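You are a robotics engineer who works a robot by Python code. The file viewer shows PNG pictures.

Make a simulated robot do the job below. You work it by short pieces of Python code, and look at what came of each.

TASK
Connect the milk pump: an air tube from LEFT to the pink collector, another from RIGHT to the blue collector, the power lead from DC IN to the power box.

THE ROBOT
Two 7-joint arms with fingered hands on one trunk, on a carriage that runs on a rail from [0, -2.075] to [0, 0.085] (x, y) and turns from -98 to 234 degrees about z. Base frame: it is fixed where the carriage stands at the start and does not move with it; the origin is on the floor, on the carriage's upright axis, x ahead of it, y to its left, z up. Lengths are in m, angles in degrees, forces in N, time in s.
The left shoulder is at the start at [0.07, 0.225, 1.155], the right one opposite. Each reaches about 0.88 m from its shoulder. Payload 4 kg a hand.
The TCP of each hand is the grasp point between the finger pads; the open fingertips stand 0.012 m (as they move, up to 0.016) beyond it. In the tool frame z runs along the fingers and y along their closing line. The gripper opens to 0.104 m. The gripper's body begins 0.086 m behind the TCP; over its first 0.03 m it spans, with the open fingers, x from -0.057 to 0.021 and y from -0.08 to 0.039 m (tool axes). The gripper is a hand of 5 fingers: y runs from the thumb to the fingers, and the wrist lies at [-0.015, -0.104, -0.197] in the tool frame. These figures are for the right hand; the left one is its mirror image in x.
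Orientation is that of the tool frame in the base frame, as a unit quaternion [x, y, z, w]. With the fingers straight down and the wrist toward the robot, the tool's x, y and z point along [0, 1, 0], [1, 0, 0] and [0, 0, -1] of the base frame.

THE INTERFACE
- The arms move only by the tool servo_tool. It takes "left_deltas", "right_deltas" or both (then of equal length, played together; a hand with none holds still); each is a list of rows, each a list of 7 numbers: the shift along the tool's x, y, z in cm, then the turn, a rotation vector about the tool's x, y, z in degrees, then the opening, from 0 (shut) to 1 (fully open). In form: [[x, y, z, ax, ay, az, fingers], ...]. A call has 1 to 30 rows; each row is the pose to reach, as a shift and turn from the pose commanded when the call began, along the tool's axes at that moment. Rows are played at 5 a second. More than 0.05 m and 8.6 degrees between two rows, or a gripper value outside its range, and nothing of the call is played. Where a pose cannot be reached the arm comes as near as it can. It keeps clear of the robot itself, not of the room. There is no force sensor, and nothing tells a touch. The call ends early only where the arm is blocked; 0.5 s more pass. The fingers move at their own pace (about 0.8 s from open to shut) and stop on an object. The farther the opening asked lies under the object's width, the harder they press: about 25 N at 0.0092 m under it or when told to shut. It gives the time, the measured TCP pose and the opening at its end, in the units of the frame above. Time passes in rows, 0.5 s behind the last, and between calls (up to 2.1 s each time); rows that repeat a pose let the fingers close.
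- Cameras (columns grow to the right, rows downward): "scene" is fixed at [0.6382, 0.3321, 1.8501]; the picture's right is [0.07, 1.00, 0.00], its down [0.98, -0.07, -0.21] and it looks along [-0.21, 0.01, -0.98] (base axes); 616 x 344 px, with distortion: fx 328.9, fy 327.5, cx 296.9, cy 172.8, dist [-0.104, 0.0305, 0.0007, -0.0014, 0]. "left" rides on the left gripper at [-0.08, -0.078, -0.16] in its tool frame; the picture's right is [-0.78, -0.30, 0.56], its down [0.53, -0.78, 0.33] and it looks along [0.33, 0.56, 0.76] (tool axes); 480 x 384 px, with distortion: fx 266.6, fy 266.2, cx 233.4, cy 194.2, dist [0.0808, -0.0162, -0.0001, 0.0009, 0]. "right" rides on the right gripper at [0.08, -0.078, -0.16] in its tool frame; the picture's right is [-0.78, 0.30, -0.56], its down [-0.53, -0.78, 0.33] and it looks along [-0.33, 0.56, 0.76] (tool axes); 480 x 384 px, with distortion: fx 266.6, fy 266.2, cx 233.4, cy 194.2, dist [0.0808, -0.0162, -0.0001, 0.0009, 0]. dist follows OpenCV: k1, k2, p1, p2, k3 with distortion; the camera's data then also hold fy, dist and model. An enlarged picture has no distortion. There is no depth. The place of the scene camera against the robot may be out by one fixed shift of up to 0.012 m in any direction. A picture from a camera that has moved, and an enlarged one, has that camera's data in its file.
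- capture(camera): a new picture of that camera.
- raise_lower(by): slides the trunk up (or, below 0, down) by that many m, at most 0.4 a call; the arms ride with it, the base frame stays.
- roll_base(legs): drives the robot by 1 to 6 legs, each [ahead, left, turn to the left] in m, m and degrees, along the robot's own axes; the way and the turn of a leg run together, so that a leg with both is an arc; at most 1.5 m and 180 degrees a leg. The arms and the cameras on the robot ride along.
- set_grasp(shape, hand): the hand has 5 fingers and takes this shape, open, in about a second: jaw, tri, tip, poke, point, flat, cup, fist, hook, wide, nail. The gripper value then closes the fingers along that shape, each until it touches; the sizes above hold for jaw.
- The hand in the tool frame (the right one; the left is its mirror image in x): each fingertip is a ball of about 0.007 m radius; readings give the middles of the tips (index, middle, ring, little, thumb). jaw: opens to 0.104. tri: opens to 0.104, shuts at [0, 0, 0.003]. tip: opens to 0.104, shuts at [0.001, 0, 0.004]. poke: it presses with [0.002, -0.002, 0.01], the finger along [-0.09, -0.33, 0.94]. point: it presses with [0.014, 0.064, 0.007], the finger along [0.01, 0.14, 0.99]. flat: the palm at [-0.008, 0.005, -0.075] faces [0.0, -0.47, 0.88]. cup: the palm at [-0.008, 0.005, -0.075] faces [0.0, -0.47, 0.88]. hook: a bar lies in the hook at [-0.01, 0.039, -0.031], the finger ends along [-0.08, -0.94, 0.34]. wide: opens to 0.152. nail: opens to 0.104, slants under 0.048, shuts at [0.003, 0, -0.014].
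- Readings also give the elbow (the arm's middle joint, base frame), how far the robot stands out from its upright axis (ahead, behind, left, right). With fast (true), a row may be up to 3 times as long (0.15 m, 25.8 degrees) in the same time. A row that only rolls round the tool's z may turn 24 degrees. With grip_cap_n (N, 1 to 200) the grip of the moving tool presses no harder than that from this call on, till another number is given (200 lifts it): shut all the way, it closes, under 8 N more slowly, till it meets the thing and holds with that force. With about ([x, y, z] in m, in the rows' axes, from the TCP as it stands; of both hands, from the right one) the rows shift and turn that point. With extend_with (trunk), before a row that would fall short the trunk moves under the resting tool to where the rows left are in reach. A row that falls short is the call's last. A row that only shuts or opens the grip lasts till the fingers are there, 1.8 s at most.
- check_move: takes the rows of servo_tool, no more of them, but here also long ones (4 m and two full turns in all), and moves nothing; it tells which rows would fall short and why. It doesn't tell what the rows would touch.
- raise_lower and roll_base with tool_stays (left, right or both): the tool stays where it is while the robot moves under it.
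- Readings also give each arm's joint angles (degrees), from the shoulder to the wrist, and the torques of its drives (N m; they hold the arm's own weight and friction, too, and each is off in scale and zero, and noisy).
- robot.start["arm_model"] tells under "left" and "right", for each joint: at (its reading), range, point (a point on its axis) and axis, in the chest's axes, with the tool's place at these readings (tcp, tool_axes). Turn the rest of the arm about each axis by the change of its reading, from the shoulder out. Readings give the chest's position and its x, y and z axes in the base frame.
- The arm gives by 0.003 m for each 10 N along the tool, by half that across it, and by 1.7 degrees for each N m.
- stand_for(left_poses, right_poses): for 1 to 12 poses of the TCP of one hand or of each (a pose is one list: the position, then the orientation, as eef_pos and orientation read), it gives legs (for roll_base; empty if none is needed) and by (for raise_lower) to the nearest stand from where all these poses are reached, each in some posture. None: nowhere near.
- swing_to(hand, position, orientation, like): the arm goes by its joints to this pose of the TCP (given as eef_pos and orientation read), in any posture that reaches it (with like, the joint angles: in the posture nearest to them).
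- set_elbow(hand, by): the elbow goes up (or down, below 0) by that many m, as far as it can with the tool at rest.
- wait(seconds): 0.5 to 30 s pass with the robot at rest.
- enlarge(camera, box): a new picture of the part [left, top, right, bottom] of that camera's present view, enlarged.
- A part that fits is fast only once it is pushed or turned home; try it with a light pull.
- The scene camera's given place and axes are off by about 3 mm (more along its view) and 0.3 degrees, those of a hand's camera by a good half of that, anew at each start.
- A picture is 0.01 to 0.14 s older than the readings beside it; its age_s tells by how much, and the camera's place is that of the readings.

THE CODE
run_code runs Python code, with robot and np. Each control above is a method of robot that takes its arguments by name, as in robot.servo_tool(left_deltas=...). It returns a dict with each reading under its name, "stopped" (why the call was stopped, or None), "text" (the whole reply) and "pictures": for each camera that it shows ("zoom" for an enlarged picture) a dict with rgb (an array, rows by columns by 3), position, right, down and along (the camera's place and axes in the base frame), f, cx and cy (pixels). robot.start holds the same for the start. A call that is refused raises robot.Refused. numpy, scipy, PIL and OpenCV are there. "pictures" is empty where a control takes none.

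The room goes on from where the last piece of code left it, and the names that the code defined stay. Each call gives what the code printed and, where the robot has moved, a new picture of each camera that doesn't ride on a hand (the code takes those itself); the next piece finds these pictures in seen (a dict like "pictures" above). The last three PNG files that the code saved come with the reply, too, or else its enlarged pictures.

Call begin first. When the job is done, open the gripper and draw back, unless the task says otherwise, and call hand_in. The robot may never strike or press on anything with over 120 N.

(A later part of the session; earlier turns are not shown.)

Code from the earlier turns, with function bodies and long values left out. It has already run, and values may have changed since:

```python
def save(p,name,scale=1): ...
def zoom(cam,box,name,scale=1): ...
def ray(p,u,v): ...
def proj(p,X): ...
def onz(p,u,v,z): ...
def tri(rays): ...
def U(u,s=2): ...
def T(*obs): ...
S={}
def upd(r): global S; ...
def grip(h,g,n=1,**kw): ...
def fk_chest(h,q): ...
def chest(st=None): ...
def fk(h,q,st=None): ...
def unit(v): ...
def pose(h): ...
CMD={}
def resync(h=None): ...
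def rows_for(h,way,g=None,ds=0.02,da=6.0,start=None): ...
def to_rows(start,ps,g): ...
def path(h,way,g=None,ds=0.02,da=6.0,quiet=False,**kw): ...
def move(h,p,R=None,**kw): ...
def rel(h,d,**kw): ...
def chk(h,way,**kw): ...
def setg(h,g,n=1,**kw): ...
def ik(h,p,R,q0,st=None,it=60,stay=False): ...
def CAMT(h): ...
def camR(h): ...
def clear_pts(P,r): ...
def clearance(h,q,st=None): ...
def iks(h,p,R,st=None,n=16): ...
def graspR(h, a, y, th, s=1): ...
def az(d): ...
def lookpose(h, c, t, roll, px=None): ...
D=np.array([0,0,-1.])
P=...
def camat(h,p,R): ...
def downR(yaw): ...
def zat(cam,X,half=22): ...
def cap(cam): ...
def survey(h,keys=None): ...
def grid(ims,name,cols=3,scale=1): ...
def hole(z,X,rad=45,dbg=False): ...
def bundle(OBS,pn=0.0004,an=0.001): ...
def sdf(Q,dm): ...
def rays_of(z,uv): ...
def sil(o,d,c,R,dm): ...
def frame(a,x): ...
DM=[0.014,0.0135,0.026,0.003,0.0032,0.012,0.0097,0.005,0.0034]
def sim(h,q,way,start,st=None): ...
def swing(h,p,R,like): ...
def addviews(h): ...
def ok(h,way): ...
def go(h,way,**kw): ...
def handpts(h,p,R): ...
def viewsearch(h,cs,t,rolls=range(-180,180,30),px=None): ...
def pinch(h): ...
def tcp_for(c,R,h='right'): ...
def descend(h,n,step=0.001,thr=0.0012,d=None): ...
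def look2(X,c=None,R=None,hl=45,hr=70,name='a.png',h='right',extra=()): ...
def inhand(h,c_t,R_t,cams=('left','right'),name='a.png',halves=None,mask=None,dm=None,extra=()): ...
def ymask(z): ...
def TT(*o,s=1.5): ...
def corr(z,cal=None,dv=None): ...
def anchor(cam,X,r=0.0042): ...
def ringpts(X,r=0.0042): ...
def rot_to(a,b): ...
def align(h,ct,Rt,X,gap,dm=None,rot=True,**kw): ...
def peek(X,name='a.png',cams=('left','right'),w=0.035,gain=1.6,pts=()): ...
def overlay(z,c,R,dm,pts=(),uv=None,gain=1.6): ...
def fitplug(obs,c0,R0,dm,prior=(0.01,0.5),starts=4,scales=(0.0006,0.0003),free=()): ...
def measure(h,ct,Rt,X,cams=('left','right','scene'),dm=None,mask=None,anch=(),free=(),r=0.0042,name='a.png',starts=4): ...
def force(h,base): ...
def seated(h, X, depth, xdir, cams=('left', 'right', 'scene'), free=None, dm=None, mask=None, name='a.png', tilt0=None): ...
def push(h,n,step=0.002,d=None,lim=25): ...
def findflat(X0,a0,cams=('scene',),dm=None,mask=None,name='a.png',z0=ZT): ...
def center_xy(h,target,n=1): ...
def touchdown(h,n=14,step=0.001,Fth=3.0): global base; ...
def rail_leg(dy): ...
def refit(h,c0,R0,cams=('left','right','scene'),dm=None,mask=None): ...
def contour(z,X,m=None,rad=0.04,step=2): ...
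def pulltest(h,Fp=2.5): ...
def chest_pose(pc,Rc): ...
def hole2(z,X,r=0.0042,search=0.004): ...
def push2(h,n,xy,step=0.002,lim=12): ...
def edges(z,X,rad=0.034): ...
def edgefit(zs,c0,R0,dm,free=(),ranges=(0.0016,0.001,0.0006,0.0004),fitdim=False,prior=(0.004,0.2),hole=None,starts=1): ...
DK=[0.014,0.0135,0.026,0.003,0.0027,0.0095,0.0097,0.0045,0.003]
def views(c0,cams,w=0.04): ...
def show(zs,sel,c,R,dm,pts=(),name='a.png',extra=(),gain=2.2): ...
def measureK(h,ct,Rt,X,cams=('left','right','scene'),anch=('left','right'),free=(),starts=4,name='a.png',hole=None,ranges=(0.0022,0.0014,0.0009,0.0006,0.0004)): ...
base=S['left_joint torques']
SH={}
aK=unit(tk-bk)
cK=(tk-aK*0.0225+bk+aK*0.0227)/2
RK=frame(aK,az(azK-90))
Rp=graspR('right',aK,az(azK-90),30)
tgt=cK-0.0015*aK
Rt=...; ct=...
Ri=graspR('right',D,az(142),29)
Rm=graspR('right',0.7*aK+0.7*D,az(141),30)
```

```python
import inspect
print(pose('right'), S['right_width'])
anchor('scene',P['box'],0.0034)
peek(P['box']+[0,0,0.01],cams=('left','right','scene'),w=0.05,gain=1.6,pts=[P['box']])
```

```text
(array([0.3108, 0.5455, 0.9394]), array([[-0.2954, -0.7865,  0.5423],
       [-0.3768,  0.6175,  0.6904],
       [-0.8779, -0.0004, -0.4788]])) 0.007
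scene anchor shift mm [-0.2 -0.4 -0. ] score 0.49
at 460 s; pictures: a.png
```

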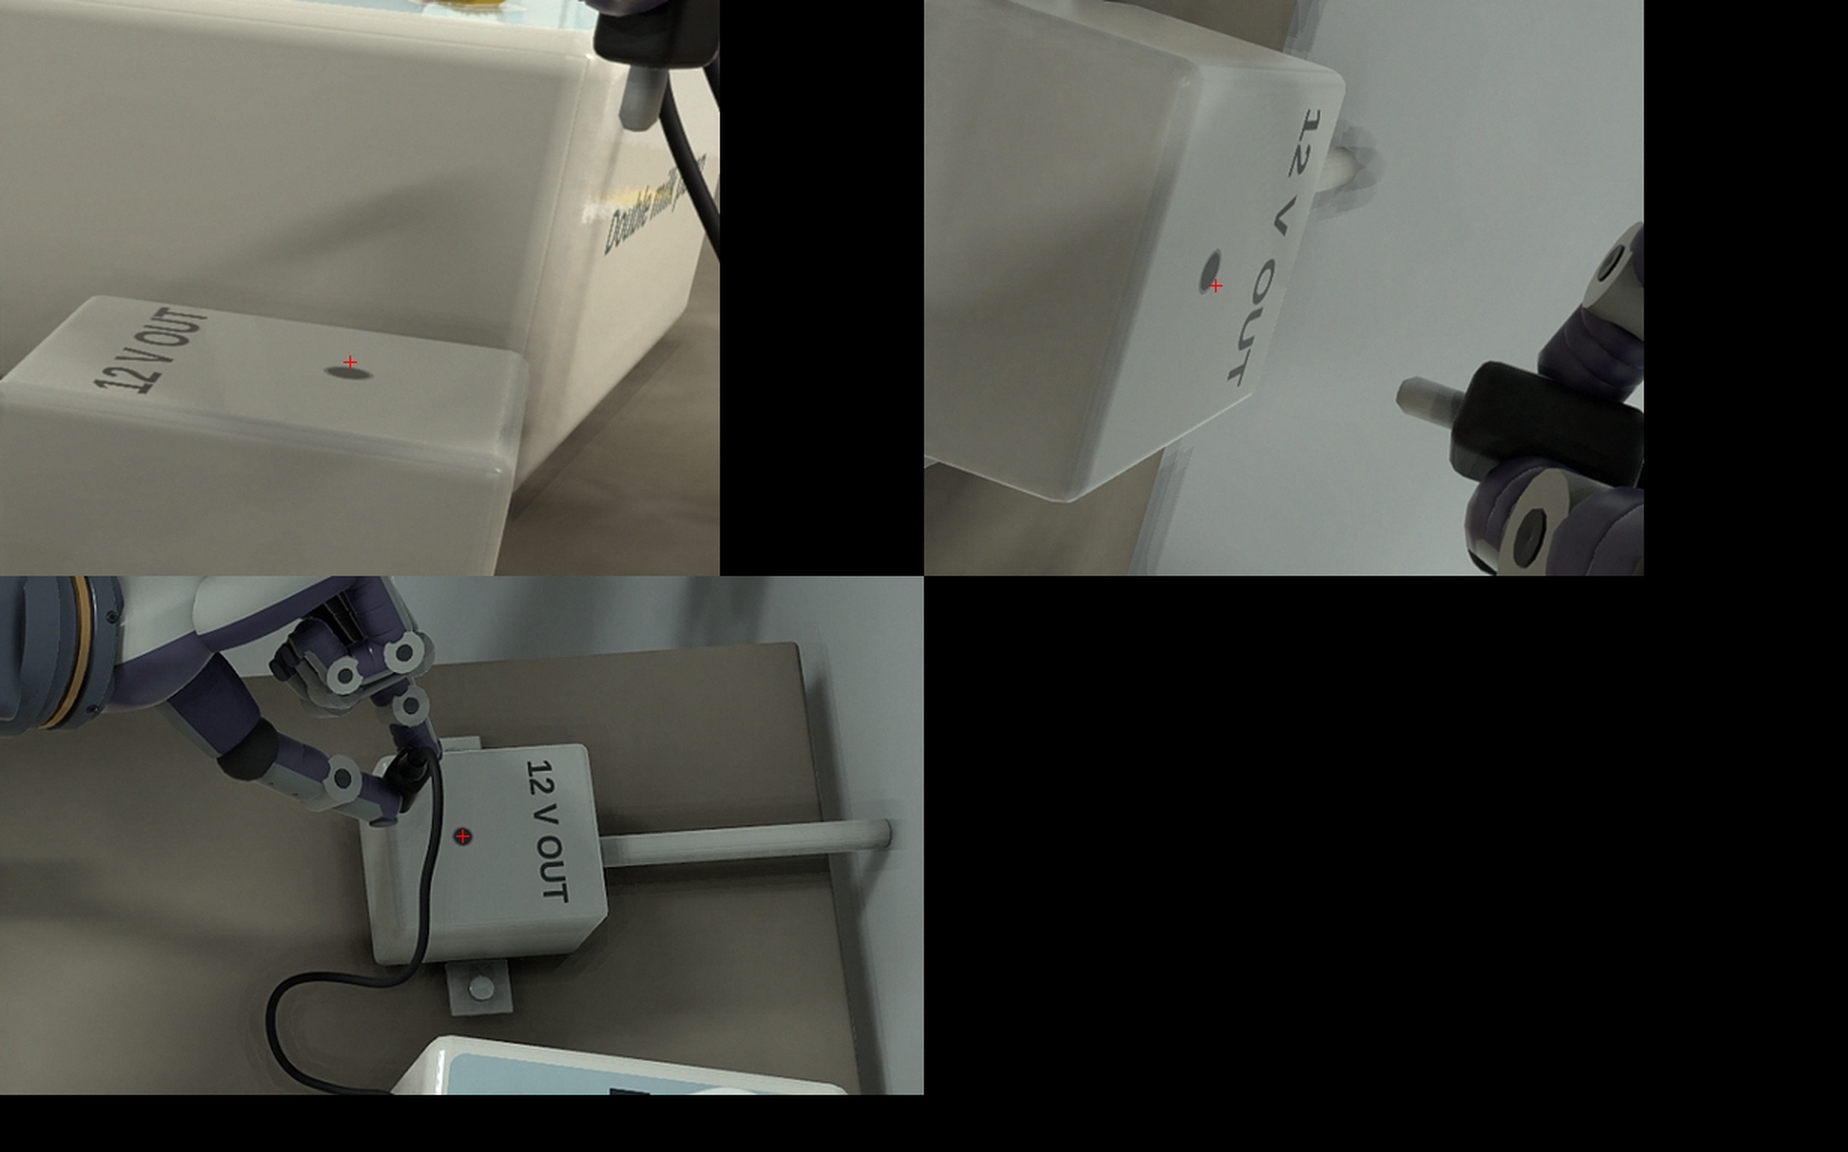

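```python
align('right',ct,Rt,P['box'],0.014,dm=DK)
ct,Rt=measureK('right',ct,Rt,P['box'])
```

```text
right at [0.3116 0.5766 0.9114] err mm [ 0.8 -0.4 -2.1] deg 0.43 w 0.0064 q [66.2, 17.8, -89.0, 100.4, 9.0, -38.8, -3.1]
   expected tip-hole [ 0.  -0.9 12.5]
left anchor shift mm [0.4 0.1 1.6] score 0.15
right anchor shift mm [ 1.7 -0.3  0.7] score 0.17
edgefit n [384, 353, 45] c [0.3153 0.5798 0.9087] axis [-0.0377 -0.0031 -0.9993] xdir [-0.7886  0.6143  0.0279]
in hand c [-0.2 -1.1  5.5] axis [ 0.8783 -0.0315  0.4771] | tip-hole mm [-0.2 -2.7 14.7] tilt 2.2
at 462 s; pictures: scene, a.png, anch.png
```

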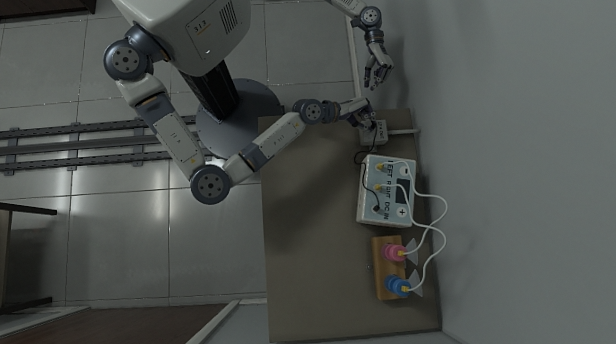

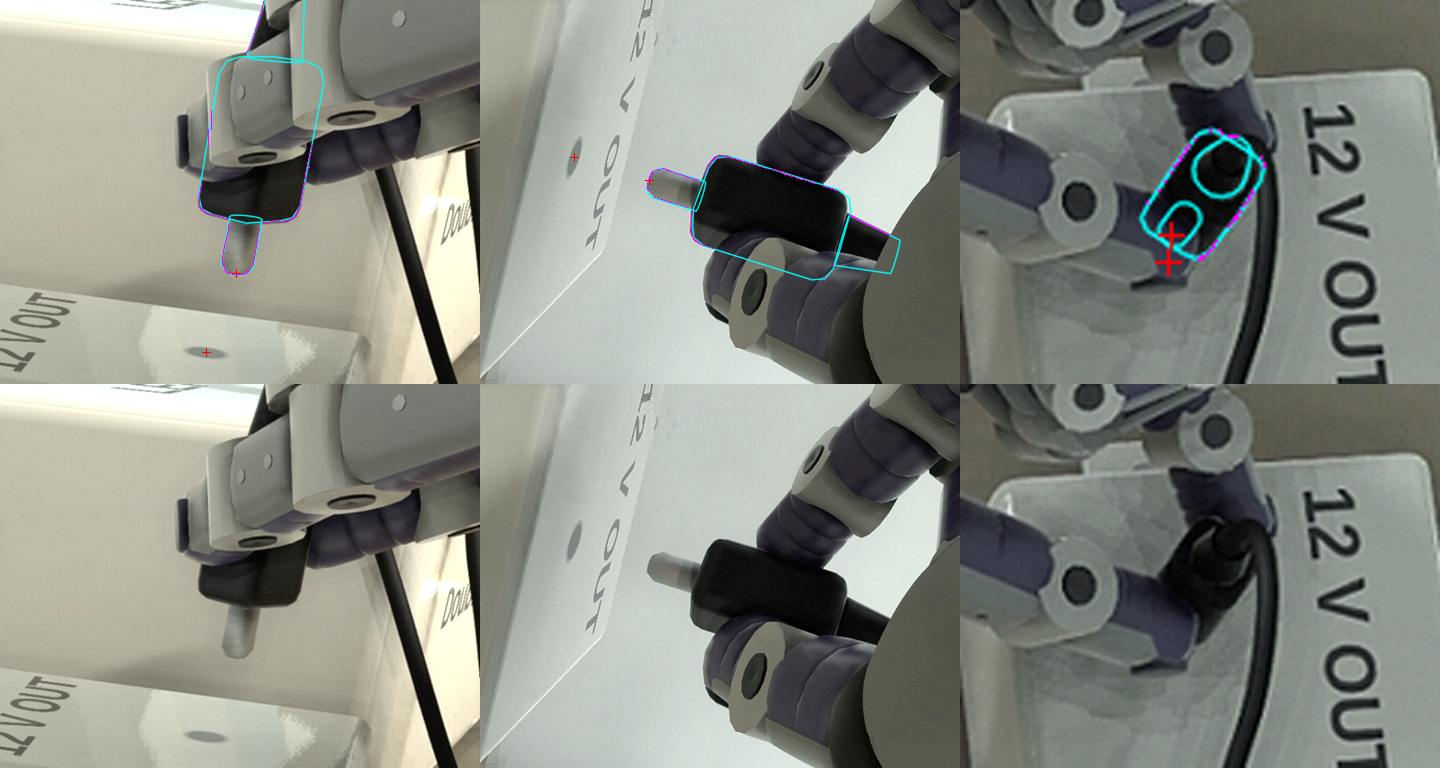

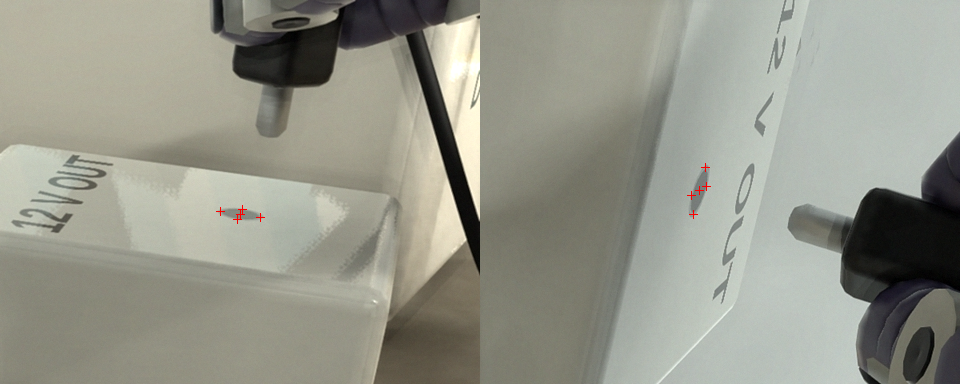

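```python
align('right',ct,Rt,P['box'],0.0045,dm=DK)
ct,Rt=measureK('right',ct,Rt,P['box'])
```

```text
right at [0.3112 0.5791 0.9022] err mm [ 1.1 -0.5 -1. ] deg 0.22 w 0.0064 q [65.4, 16.8, -89.6, 99.2, 7.0, -39.2, -3.9]
   expected tip-hole [ 0.3 -0.2  5.6]
left anchor shift mm [-0.2  0.3 -0.7] score 0.12
right anchor shift mm [-0.4 -0.5 -3.4] score 0.15
edgefit n [181, 165, 42] c [0.3141 0.5826 0.8977] axis [-0.0199 -0.0102 -0.9997] xdir [-0.7481  0.6635  0.0081]
in hand c [ 1.8 -0.3  6.2] axis [ 0.8857 -0.0198  0.4639] | tip-hole mm [-1.1 -0.1  3.6] tilt 1.3
at 463 s; pictures: scene, a.png, anch.png
```

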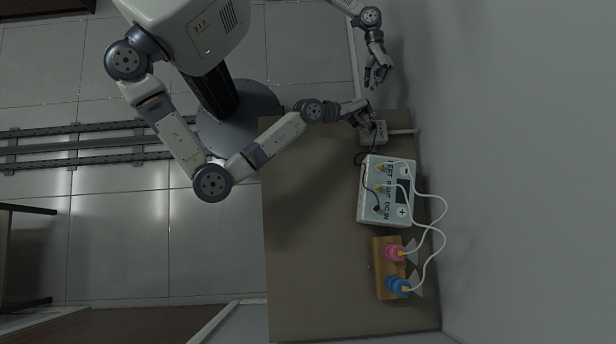

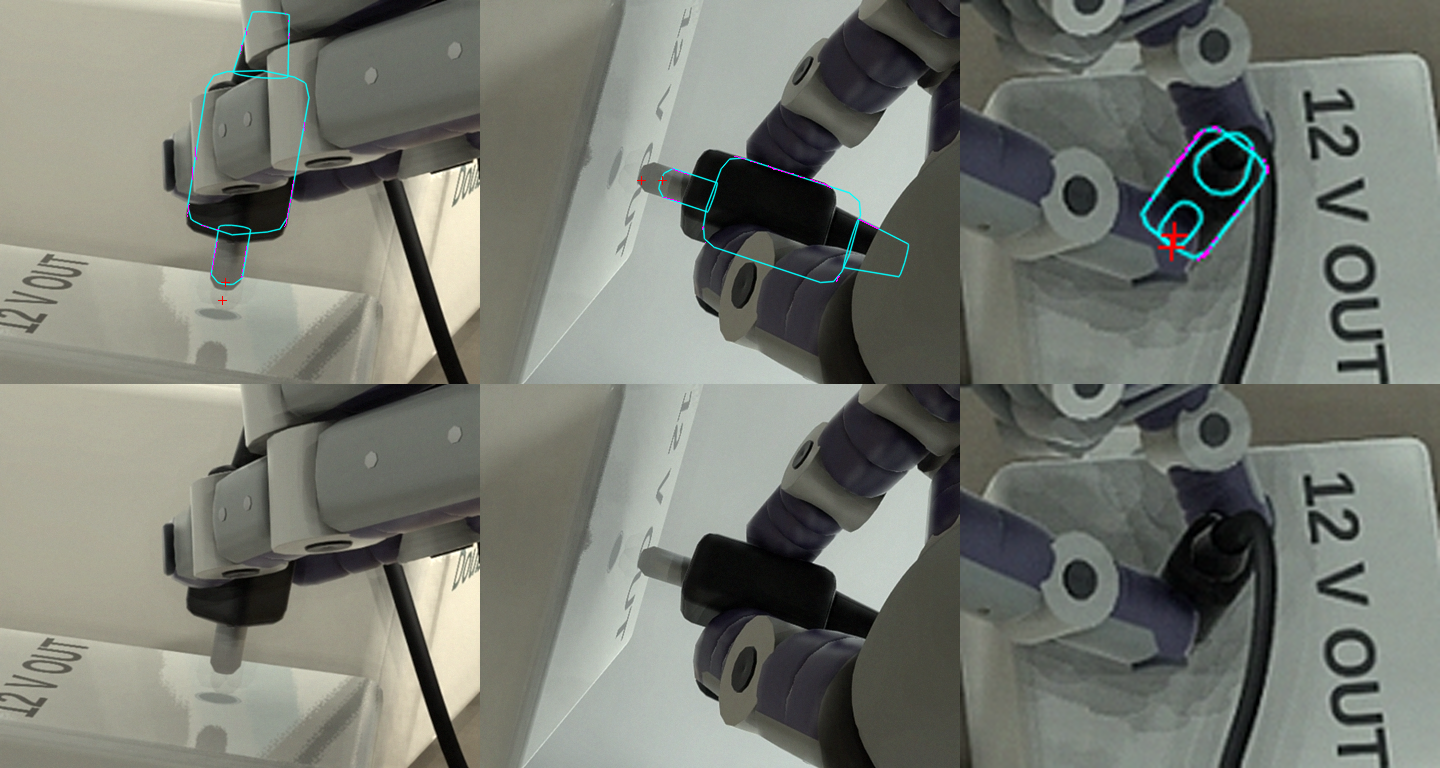

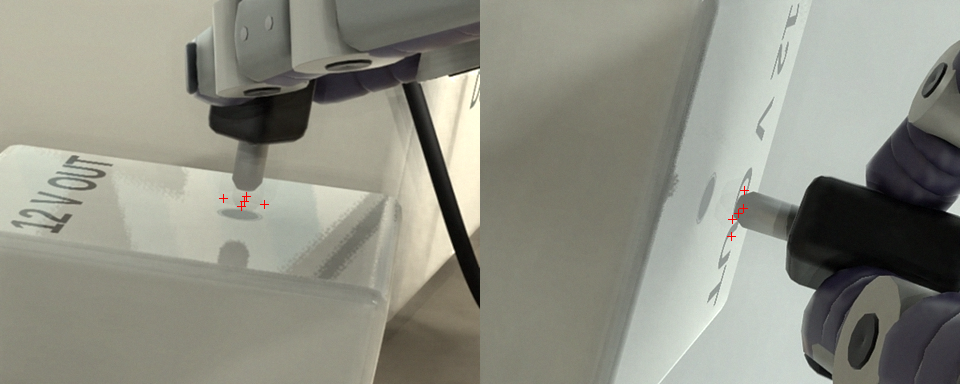

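```python
SH['left']=np.array([0.0004,0.0001,0.0016]); SH['right']=np.array([0.0017,-0.0003,0.0007])
ct=np.array([-0.0002,-0.0011,0.0055])
ct,Rt=measureK('right',ct,Rt,P['box'],anch=())
X=P['box']
ims=[]
for cam in ('left','right'):
    dist=np.linalg.norm(X-camat(cam,*pose(cam))['position'])
    z=zat(cam,X+[0,0,0.004],max(30,266*0.018/dist)); 
    print(cam, z.get('shift'), camat(cam,*pose(cam))['position'])
    z['shift']=SH[cam]
    p,R=pose('right'); tip=p+R@(ct+Rt[:,2]*(DK[2]/2+DK[5]))
    ims.append(overlay(z,None,None,DK,[X,tip]+ringpts(X,0.0036),gain=1.8))
grid(ims,'b.png',cols=2,scale=1.5)
```

```text
edgefit n [242, 370, 20] c [0.3157 0.5825 0.8976] axis [ 0.0001 -0.004  -1.    ] xdir [-0.8603  0.5097 -0.0022]
in hand c [ 1.4 -1.6  6.9] axis [ 0.8773 -0.0318  0.479 ] | tip-hole mm [ 1.  -0.1  3.6] tilt 0.2
left None [-0.0047  0.5606  0.9538]
right None [0.2625 0.3902 0.9069]
at 463 s; pictures: a.png, b.png
```

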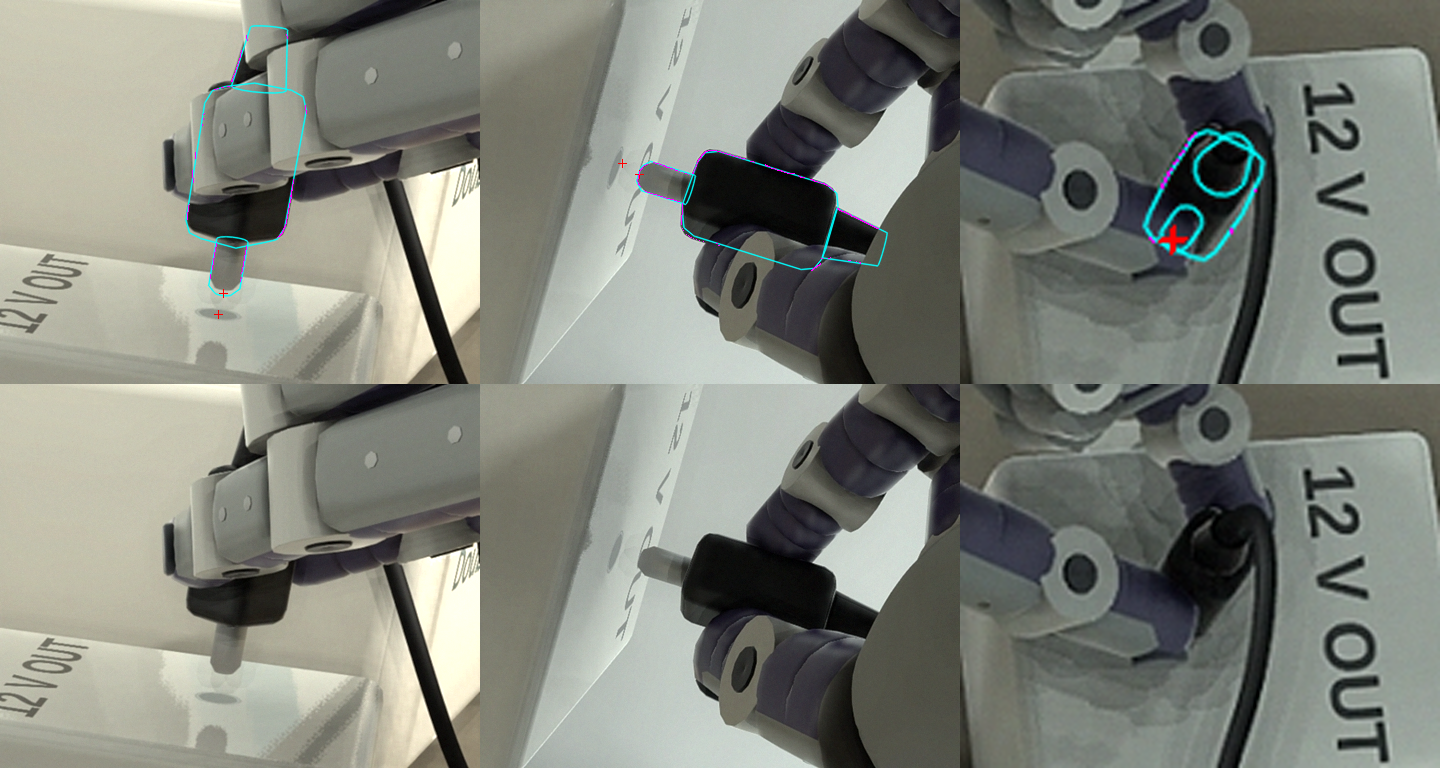

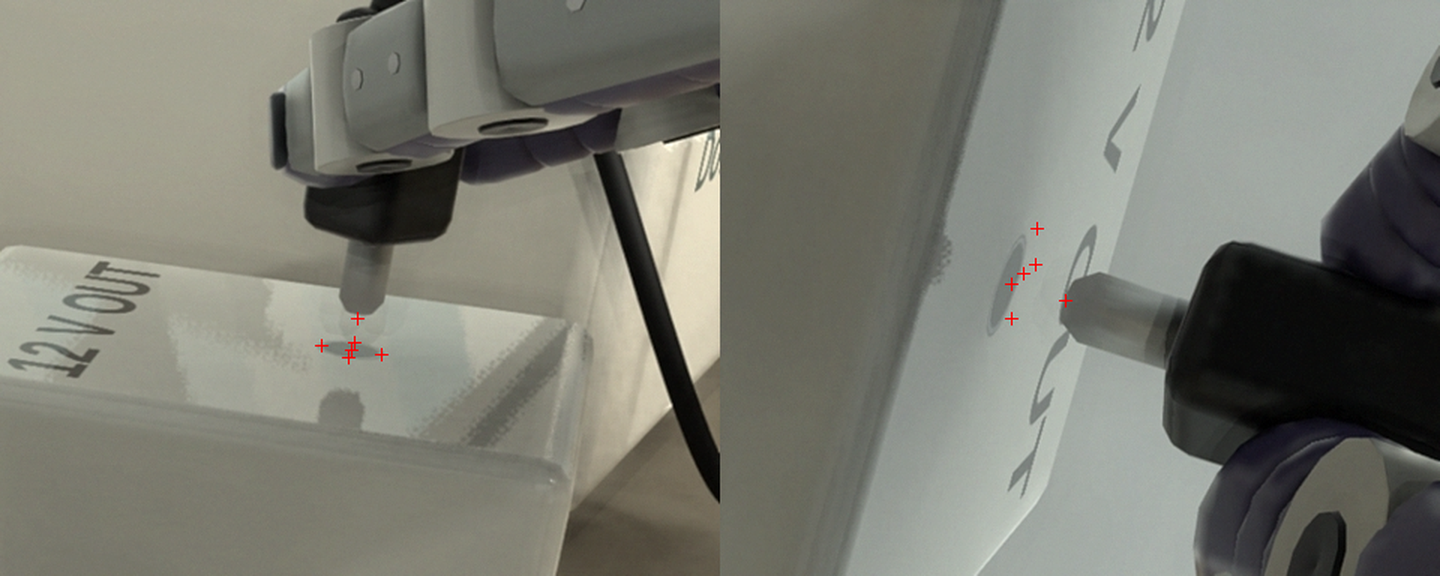

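```python
z0=dict(z); z0.pop('shift')
o,d=ray(corr(z0),(1006-720)/1.5-0.17,285/1.5-0.17); v=X-o; sh=v-d*(v@d); print(sh*1000); SH['right']=sh
ct,Rt=measureK('right',ct,Rt,P['box'],anch=())
def closeup(name='b.png',dz=0.004,w=0.018):
    ims=[]
    for cam in ('left','right'):
        dist=np.linalg.norm(X-camat(cam,*pose(cam))['position'])
        z=zat(cam,X+[0,0,dz],max(30,266*w/dist)); z['shift']=SH[cam]
        p,R=pose('right'); tip=p+R@(ct+Rt[:,2]*(DK[2]/2+DK[5]))
        ims.append(overlay(z,None,None,DK,[X,tip]+ringpts(X,0.0036),gain=1.8))
    grid(ims,name,cols=2,scale=1.5)
closeup()
```

```text
[0.5747 0.1583 1.6537]
edgefit n [322, 391, 34] c [0.3145 0.5824 0.8987] axis [-0.0001 -0.0022 -1.    ] xdir [-0.8241  0.5665 -0.0011]
in hand c [ 0.8 -0.7  5.8] axis [ 0.8767 -0.0304  0.4801] | tip-hole mm [-0.2 -0.1  4.6] tilt 0.1
at 463 s; pictures: a.png, b.png
```

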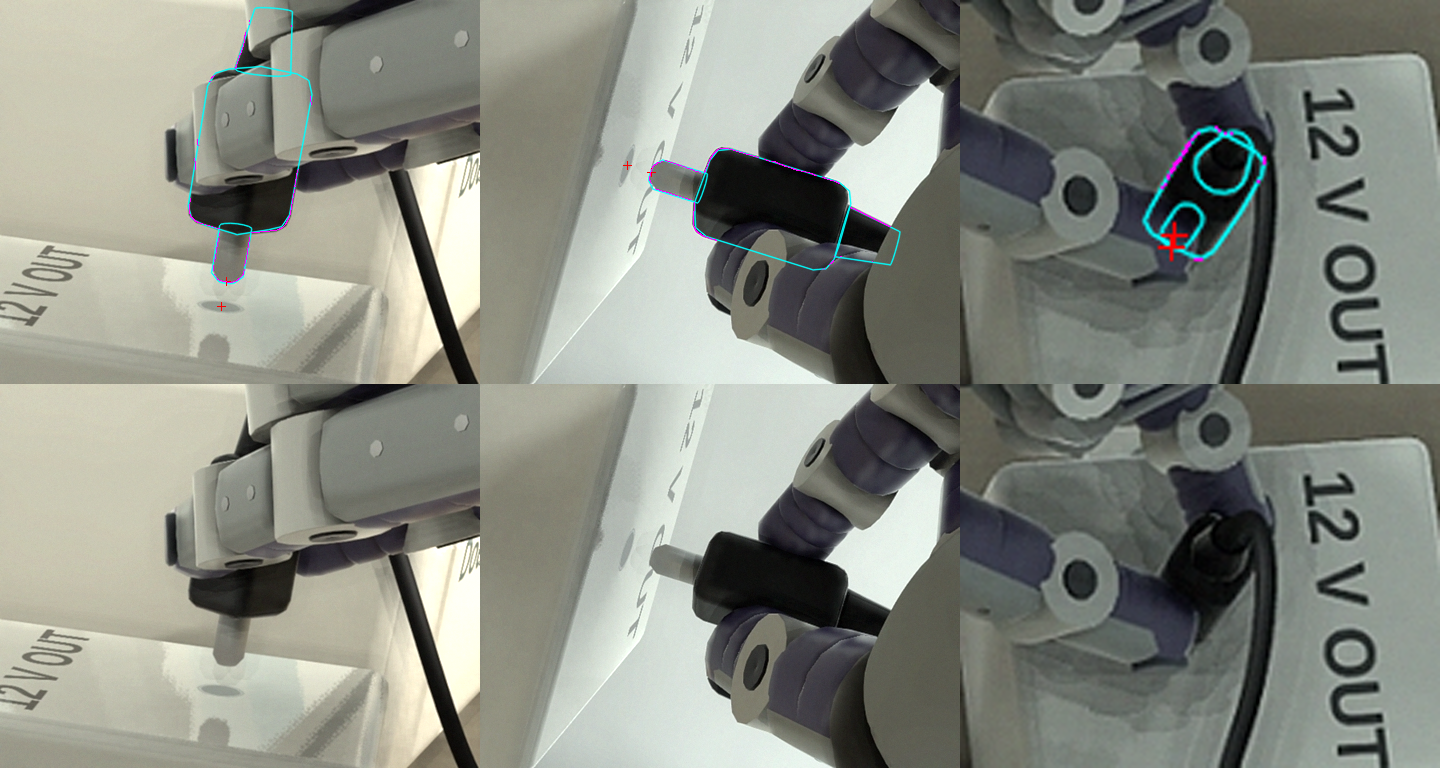

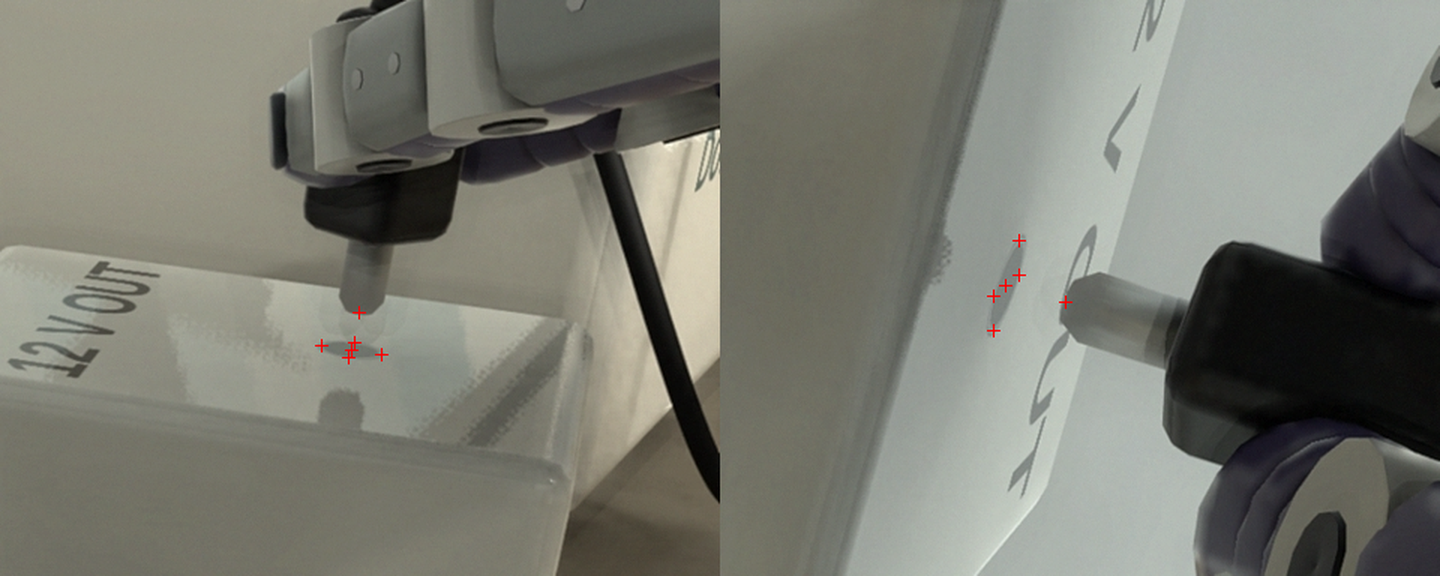

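```python
rel('right',[0.0002,0.0001,-0.002]); base=S['right_joint torques']
push('right',3,0.002,lim=4)
closeup()
```

```text
right at [0.3117 0.5817 0.9002] err mm [ 1.4  2.  -1. ] deg 0.22 w 0.0064 q [65.2, 16.7, -89.6, 98.8, 6.8, -38.9, -3.8]
0 tcp [0.3109 0.5809 0.8983] err [ 0.6  1.2 -0.9] w 0.0065 F [-0.1  1.7 -0.6]
1 tcp [0.3108 0.58   0.8958] err [ 0.5  0.3 -1.4] w 0.0065 F [-0.7 -0.8 -1. ]
2 tcp [0.3108 0.5796 0.8952] err [ 0.5 -0.1 -0. ] w 0.0066 F [-0.8 -0.4 -2.2]
at 466 s; pictures: scene, b.png
```

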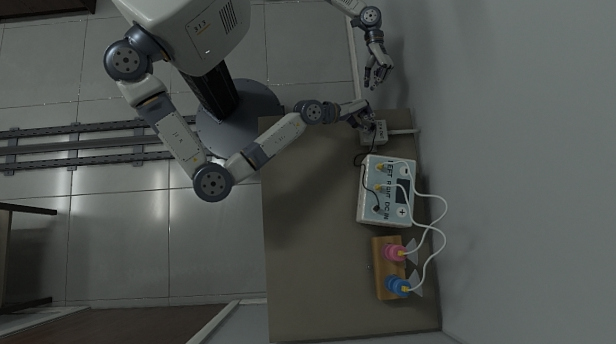

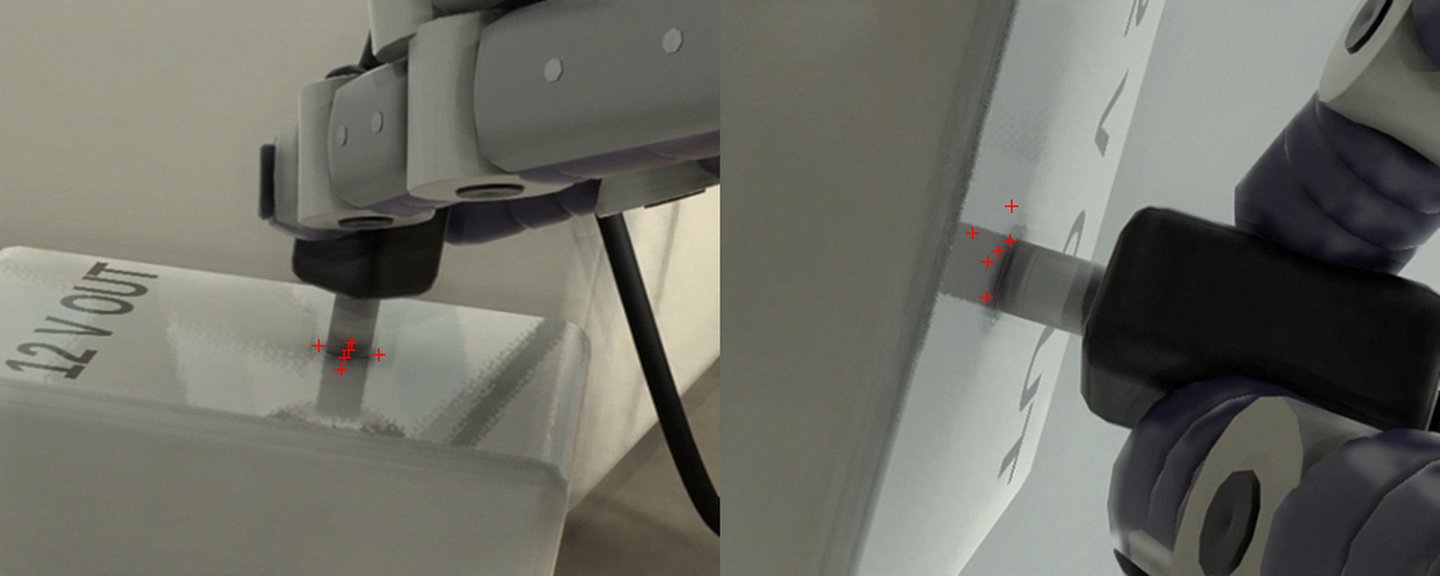

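```python
push('right',6,0.002,lim=9.5)
ct,Rt=measureK('right',ct,Rt,P['box'],anch=(),free=('right',),hole=P['box'],starts=6)
```

```text
0 tcp [0.3112 0.5806 0.8949] err [0.9 0.9 1.7] w 0.0055 F [-1.1  3.3 -3.8]
1 tcp [0.3119 0.5809 0.8936] err [1.6 1.2 2.4] w 0.0054 F [-0.9  2.1 -5.5]
2 tcp [0.3113 0.5802 0.8922] err [1.  0.5 3. ] w 0.0054 F [-0.6  2.2 -7.2]
3 tcp [0.3107 0.58   0.8901] err [0.4 0.3 2.9] w 0.0054 F [-0.2 -1.1 -7.5]
4 tcp [0.3097 0.579  0.8897] err [-0.6 -0.7  4.5] w 0.0054 F [ -0.1   4.  -11.5]
free shift right [0.4 0.2 1.5]
edgefit n [205, 163, 43] c [0.3139 0.583  0.8866] axis [ 0.0557 -0.0396 -0.9977] xdir [-0.8473  0.5266 -0.0682]
in hand c [ 0.  -0.9  6.5] axis [ 0.874  -0.0986  0.4758] | tip-hole mm [ 0.4 -0.3 -7.4] tilt 3.9
at 468 s; pictures: scene, a.png
```

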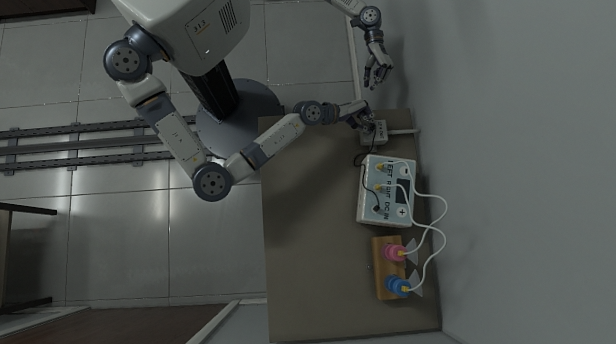

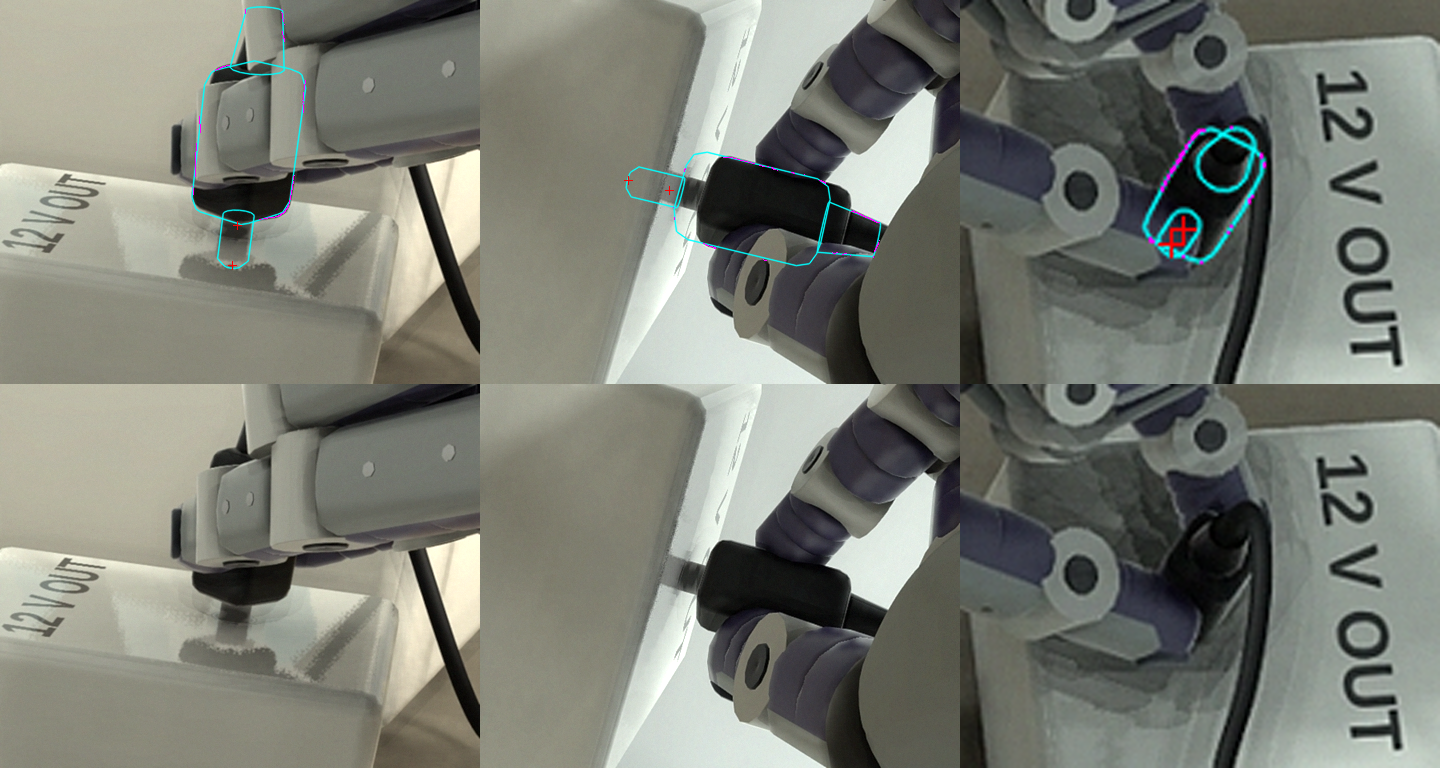

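```python
push('right',4,0.002,lim=17)
closeup(dz=0.012,w=0.028)
```

```text
0 tcp [0.3106 0.5799 0.8869] err [0.3 0.2 3.7] w 0.0054 F [-0.5  1.4 -8.3]
1 tcp [0.3101 0.5798 0.8876] err [-0.2  0.1  6.4] w 0.0055 F [ -0.7   0.9 -11. ]
2 tcp [0.3102 0.58   0.8873] err [-0.1  0.3  8.1] w 0.0055 F [ -1.1   2.8 -14.1]
3 tcp [0.3104 0.5803 0.8848] err [0.1 0.6 7.6] w 0.0055 F [ -1.6   2.1 -17.5]
at 470 s; pictures: scene, b.png
```

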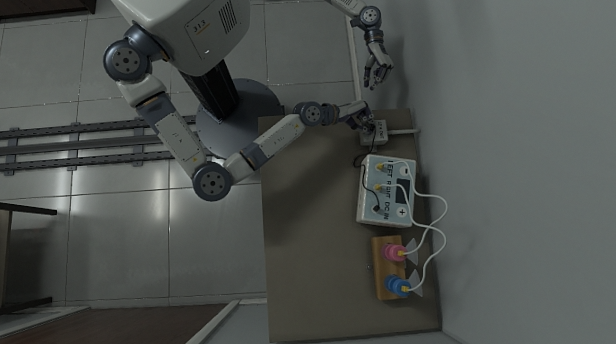

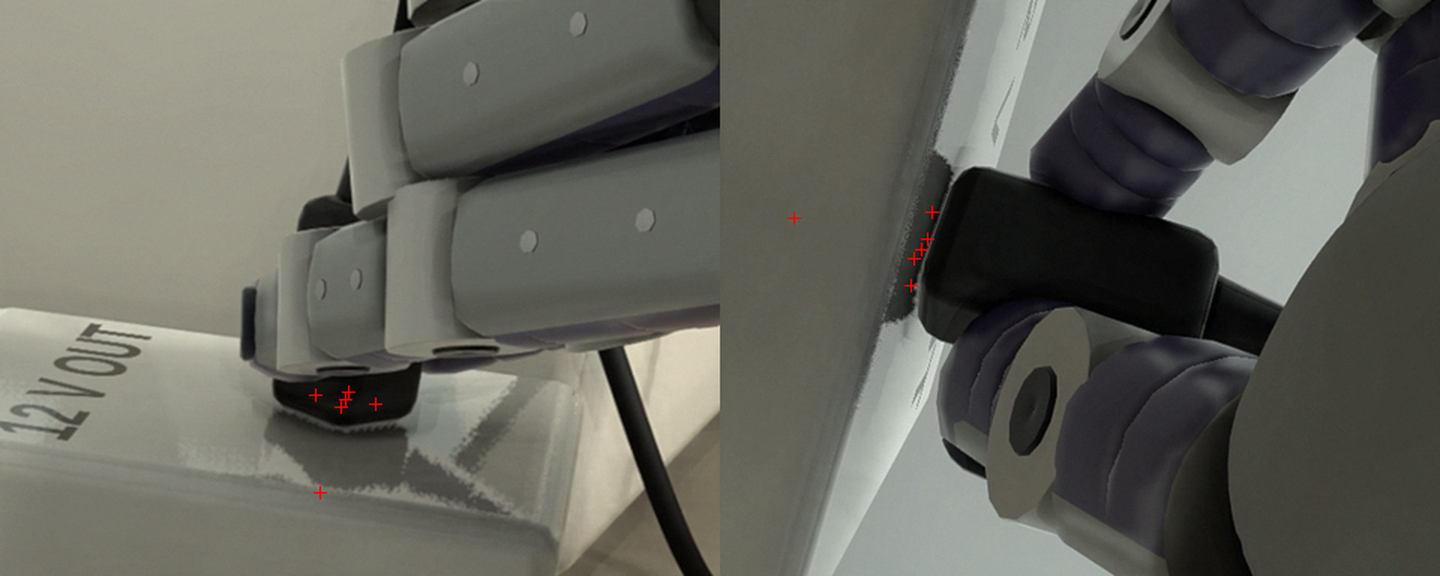

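```python
pulltest('right',2.0)
closeup(dz=0.012,w=0.028)
```

```text
0 tcp [0.3104 0.5804 0.8853] err [0.1 0.7 4.1] w 0.0055 F [ -0.7  -1.9 -10.9]
0 tcp [0.3104 0.5805 0.8869] err [0.1 0.8 1.7] w 0.0055 F [-0.3  0.8 -7.2]
0 tcp [0.3118 0.5807 0.888 ] err [ 1.5  1.  -1.2] w 0.0055 F [-0.4 -0.4 -1. ]
0 tcp [0.3121 0.5818 0.8895] err [ 1.8  2.1 -1.2] w 0.0056 F [-0.5 -0.4  4.7]
at 473 s; pictures: scene, b.png
```

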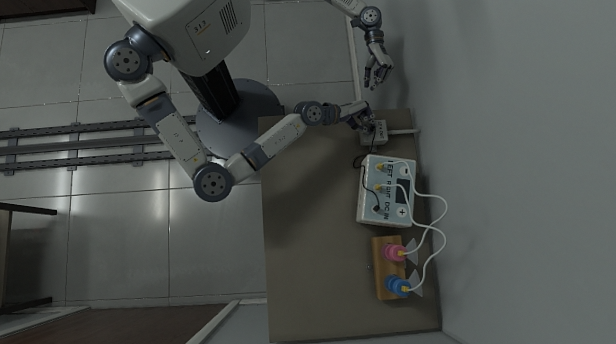

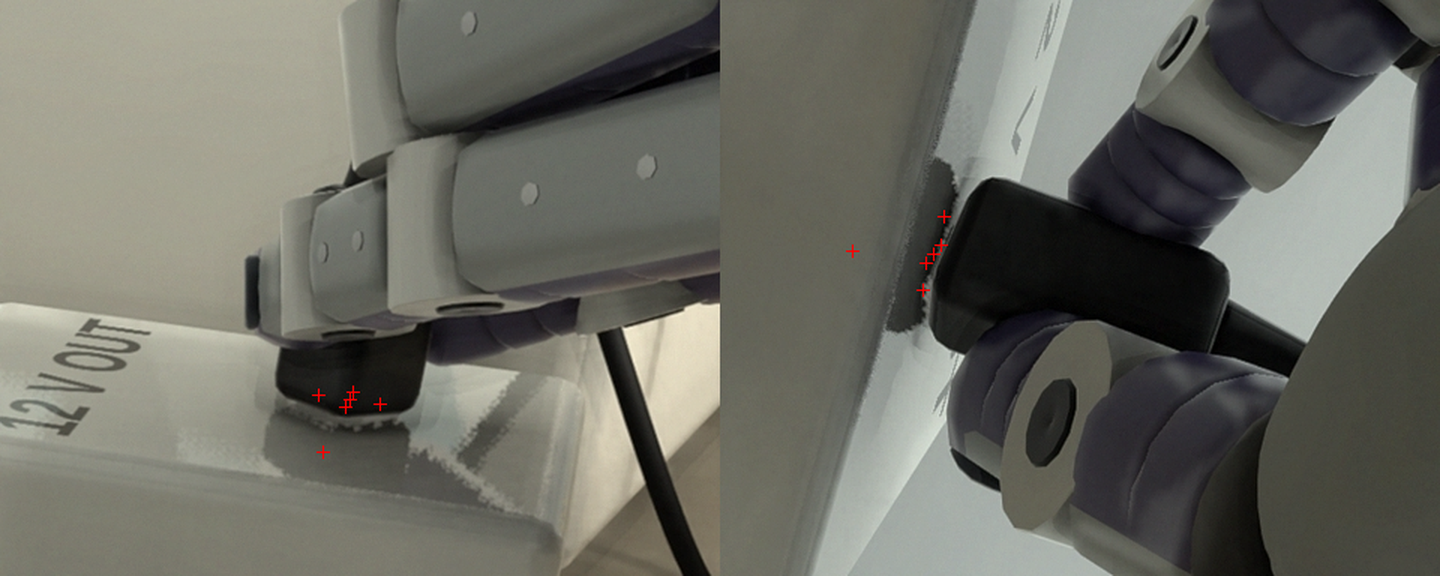

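```python
push('right',4,0.002,lim=8)
rel('right',[0,0,0.002]); print(force('right',base))
setg('right',0.3,2)
hdir=unit(CMD['right'][1][:,2]*[1,1,0]); rel('right',-0.04*hdir+[0,0,0.005],ds=0.01)
peek(P['box']+[0,0,0.014],cams=('left','right'),w=0.035,gain=1.8)
```

```text
0 tcp [0.3119 0.5816 0.8893] err [1.6 1.9 0.6] w 0.0054 F [-1.   1.9  1.7]
1 tcp [0.3125 0.5805 0.8881] err [2.2 0.8 1.4] w 0.0054 F [-0.7  3.8 -3.3]
2 tcp [0.3119 0.5791 0.8874] err [ 1.6 -0.6  2.7] w 0.0054 F [-1.   0.9 -5.1]
3 tcp [0.3116 0.5792 0.8855] err [ 1.3 -0.5  2.8] w 0.0053 F [-0.8  2.5 -7.7]
right at [0.3116 0.5791 0.8856] err mm [ 1.3 -0.6  0.9] deg 0.36 w 0.0053 q [62.9, 16.5, -89.2, 97.5, 4.6, -37.6, -4.0]
[-0.2588 -0.5266 -4.9446]
right width 0.0325 [[0.0004, 0.0233, 0.0039], [0.0003, -0.0241, 0.0028]]
right at [0.289  0.5479 0.888 ] err mm [ 2.8  0.2 -1.7] deg 0.39 w 0.0321 q [61.0, 18.5, -89.8, 105.5, 1.5, -43.7, -2.4]
at 479 s; pictures: scene, a.png
```

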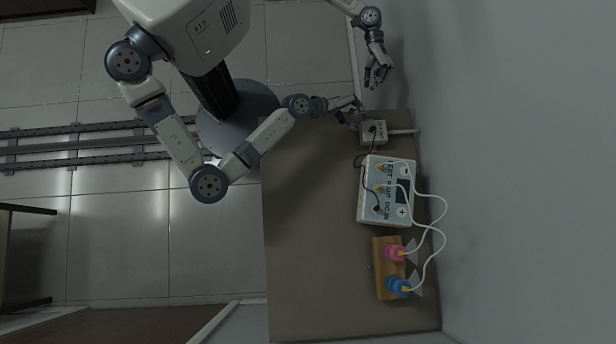

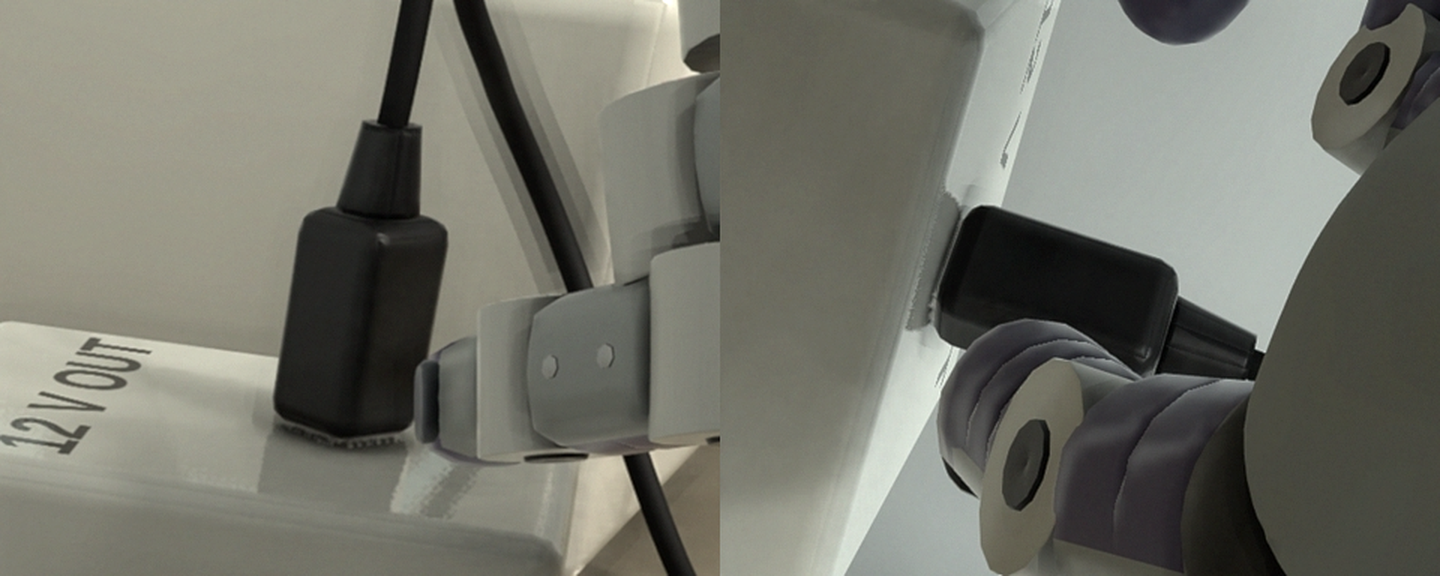

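```python
rel('right',-0.05*hdir+[0,0,0.02],ds=0.015)
rel('right',-0.04*hdir+[0,0,0.10],ds=0.02)
ims=[]
for k in ('box','DC','LEFT','RIGHT','pink','blue'):
    cam='right'
    Xk=P[k]+[0,0,0.012]
    dist=np.linalg.norm(Xk-camat(cam,*pose(cam))['position'])
    try:
        z=zat(cam,Xk,max(30,266*0.035/dist))
    except Exception as e:
        print(k,e); z=None
    if z is not None: ims.append(overlay(z,None,None,DM,[],gain=1.6))
grid(ims,'b.png',cols=3)
zoom('scene',[330,100,470,320],'c.png',2)
```

```text
right at [0.2572 0.5086 0.9076] err mm [ 1.   0.8 -2.1] deg 0.39 w 0.0321 q [59.6, 19.9, -89.6, 116.0, 0.2, -52.8, -2.5]
right at [0.2334 0.4759 1.0076] err mm [ 1.3  0.1 -2.1] deg 0.28 w 0.0321 q [68.7, 18.2, -83.9, 128.6, 12.8, -67.7, -3.9]
at 482 s; pictures: scene, b.png, c.png
```

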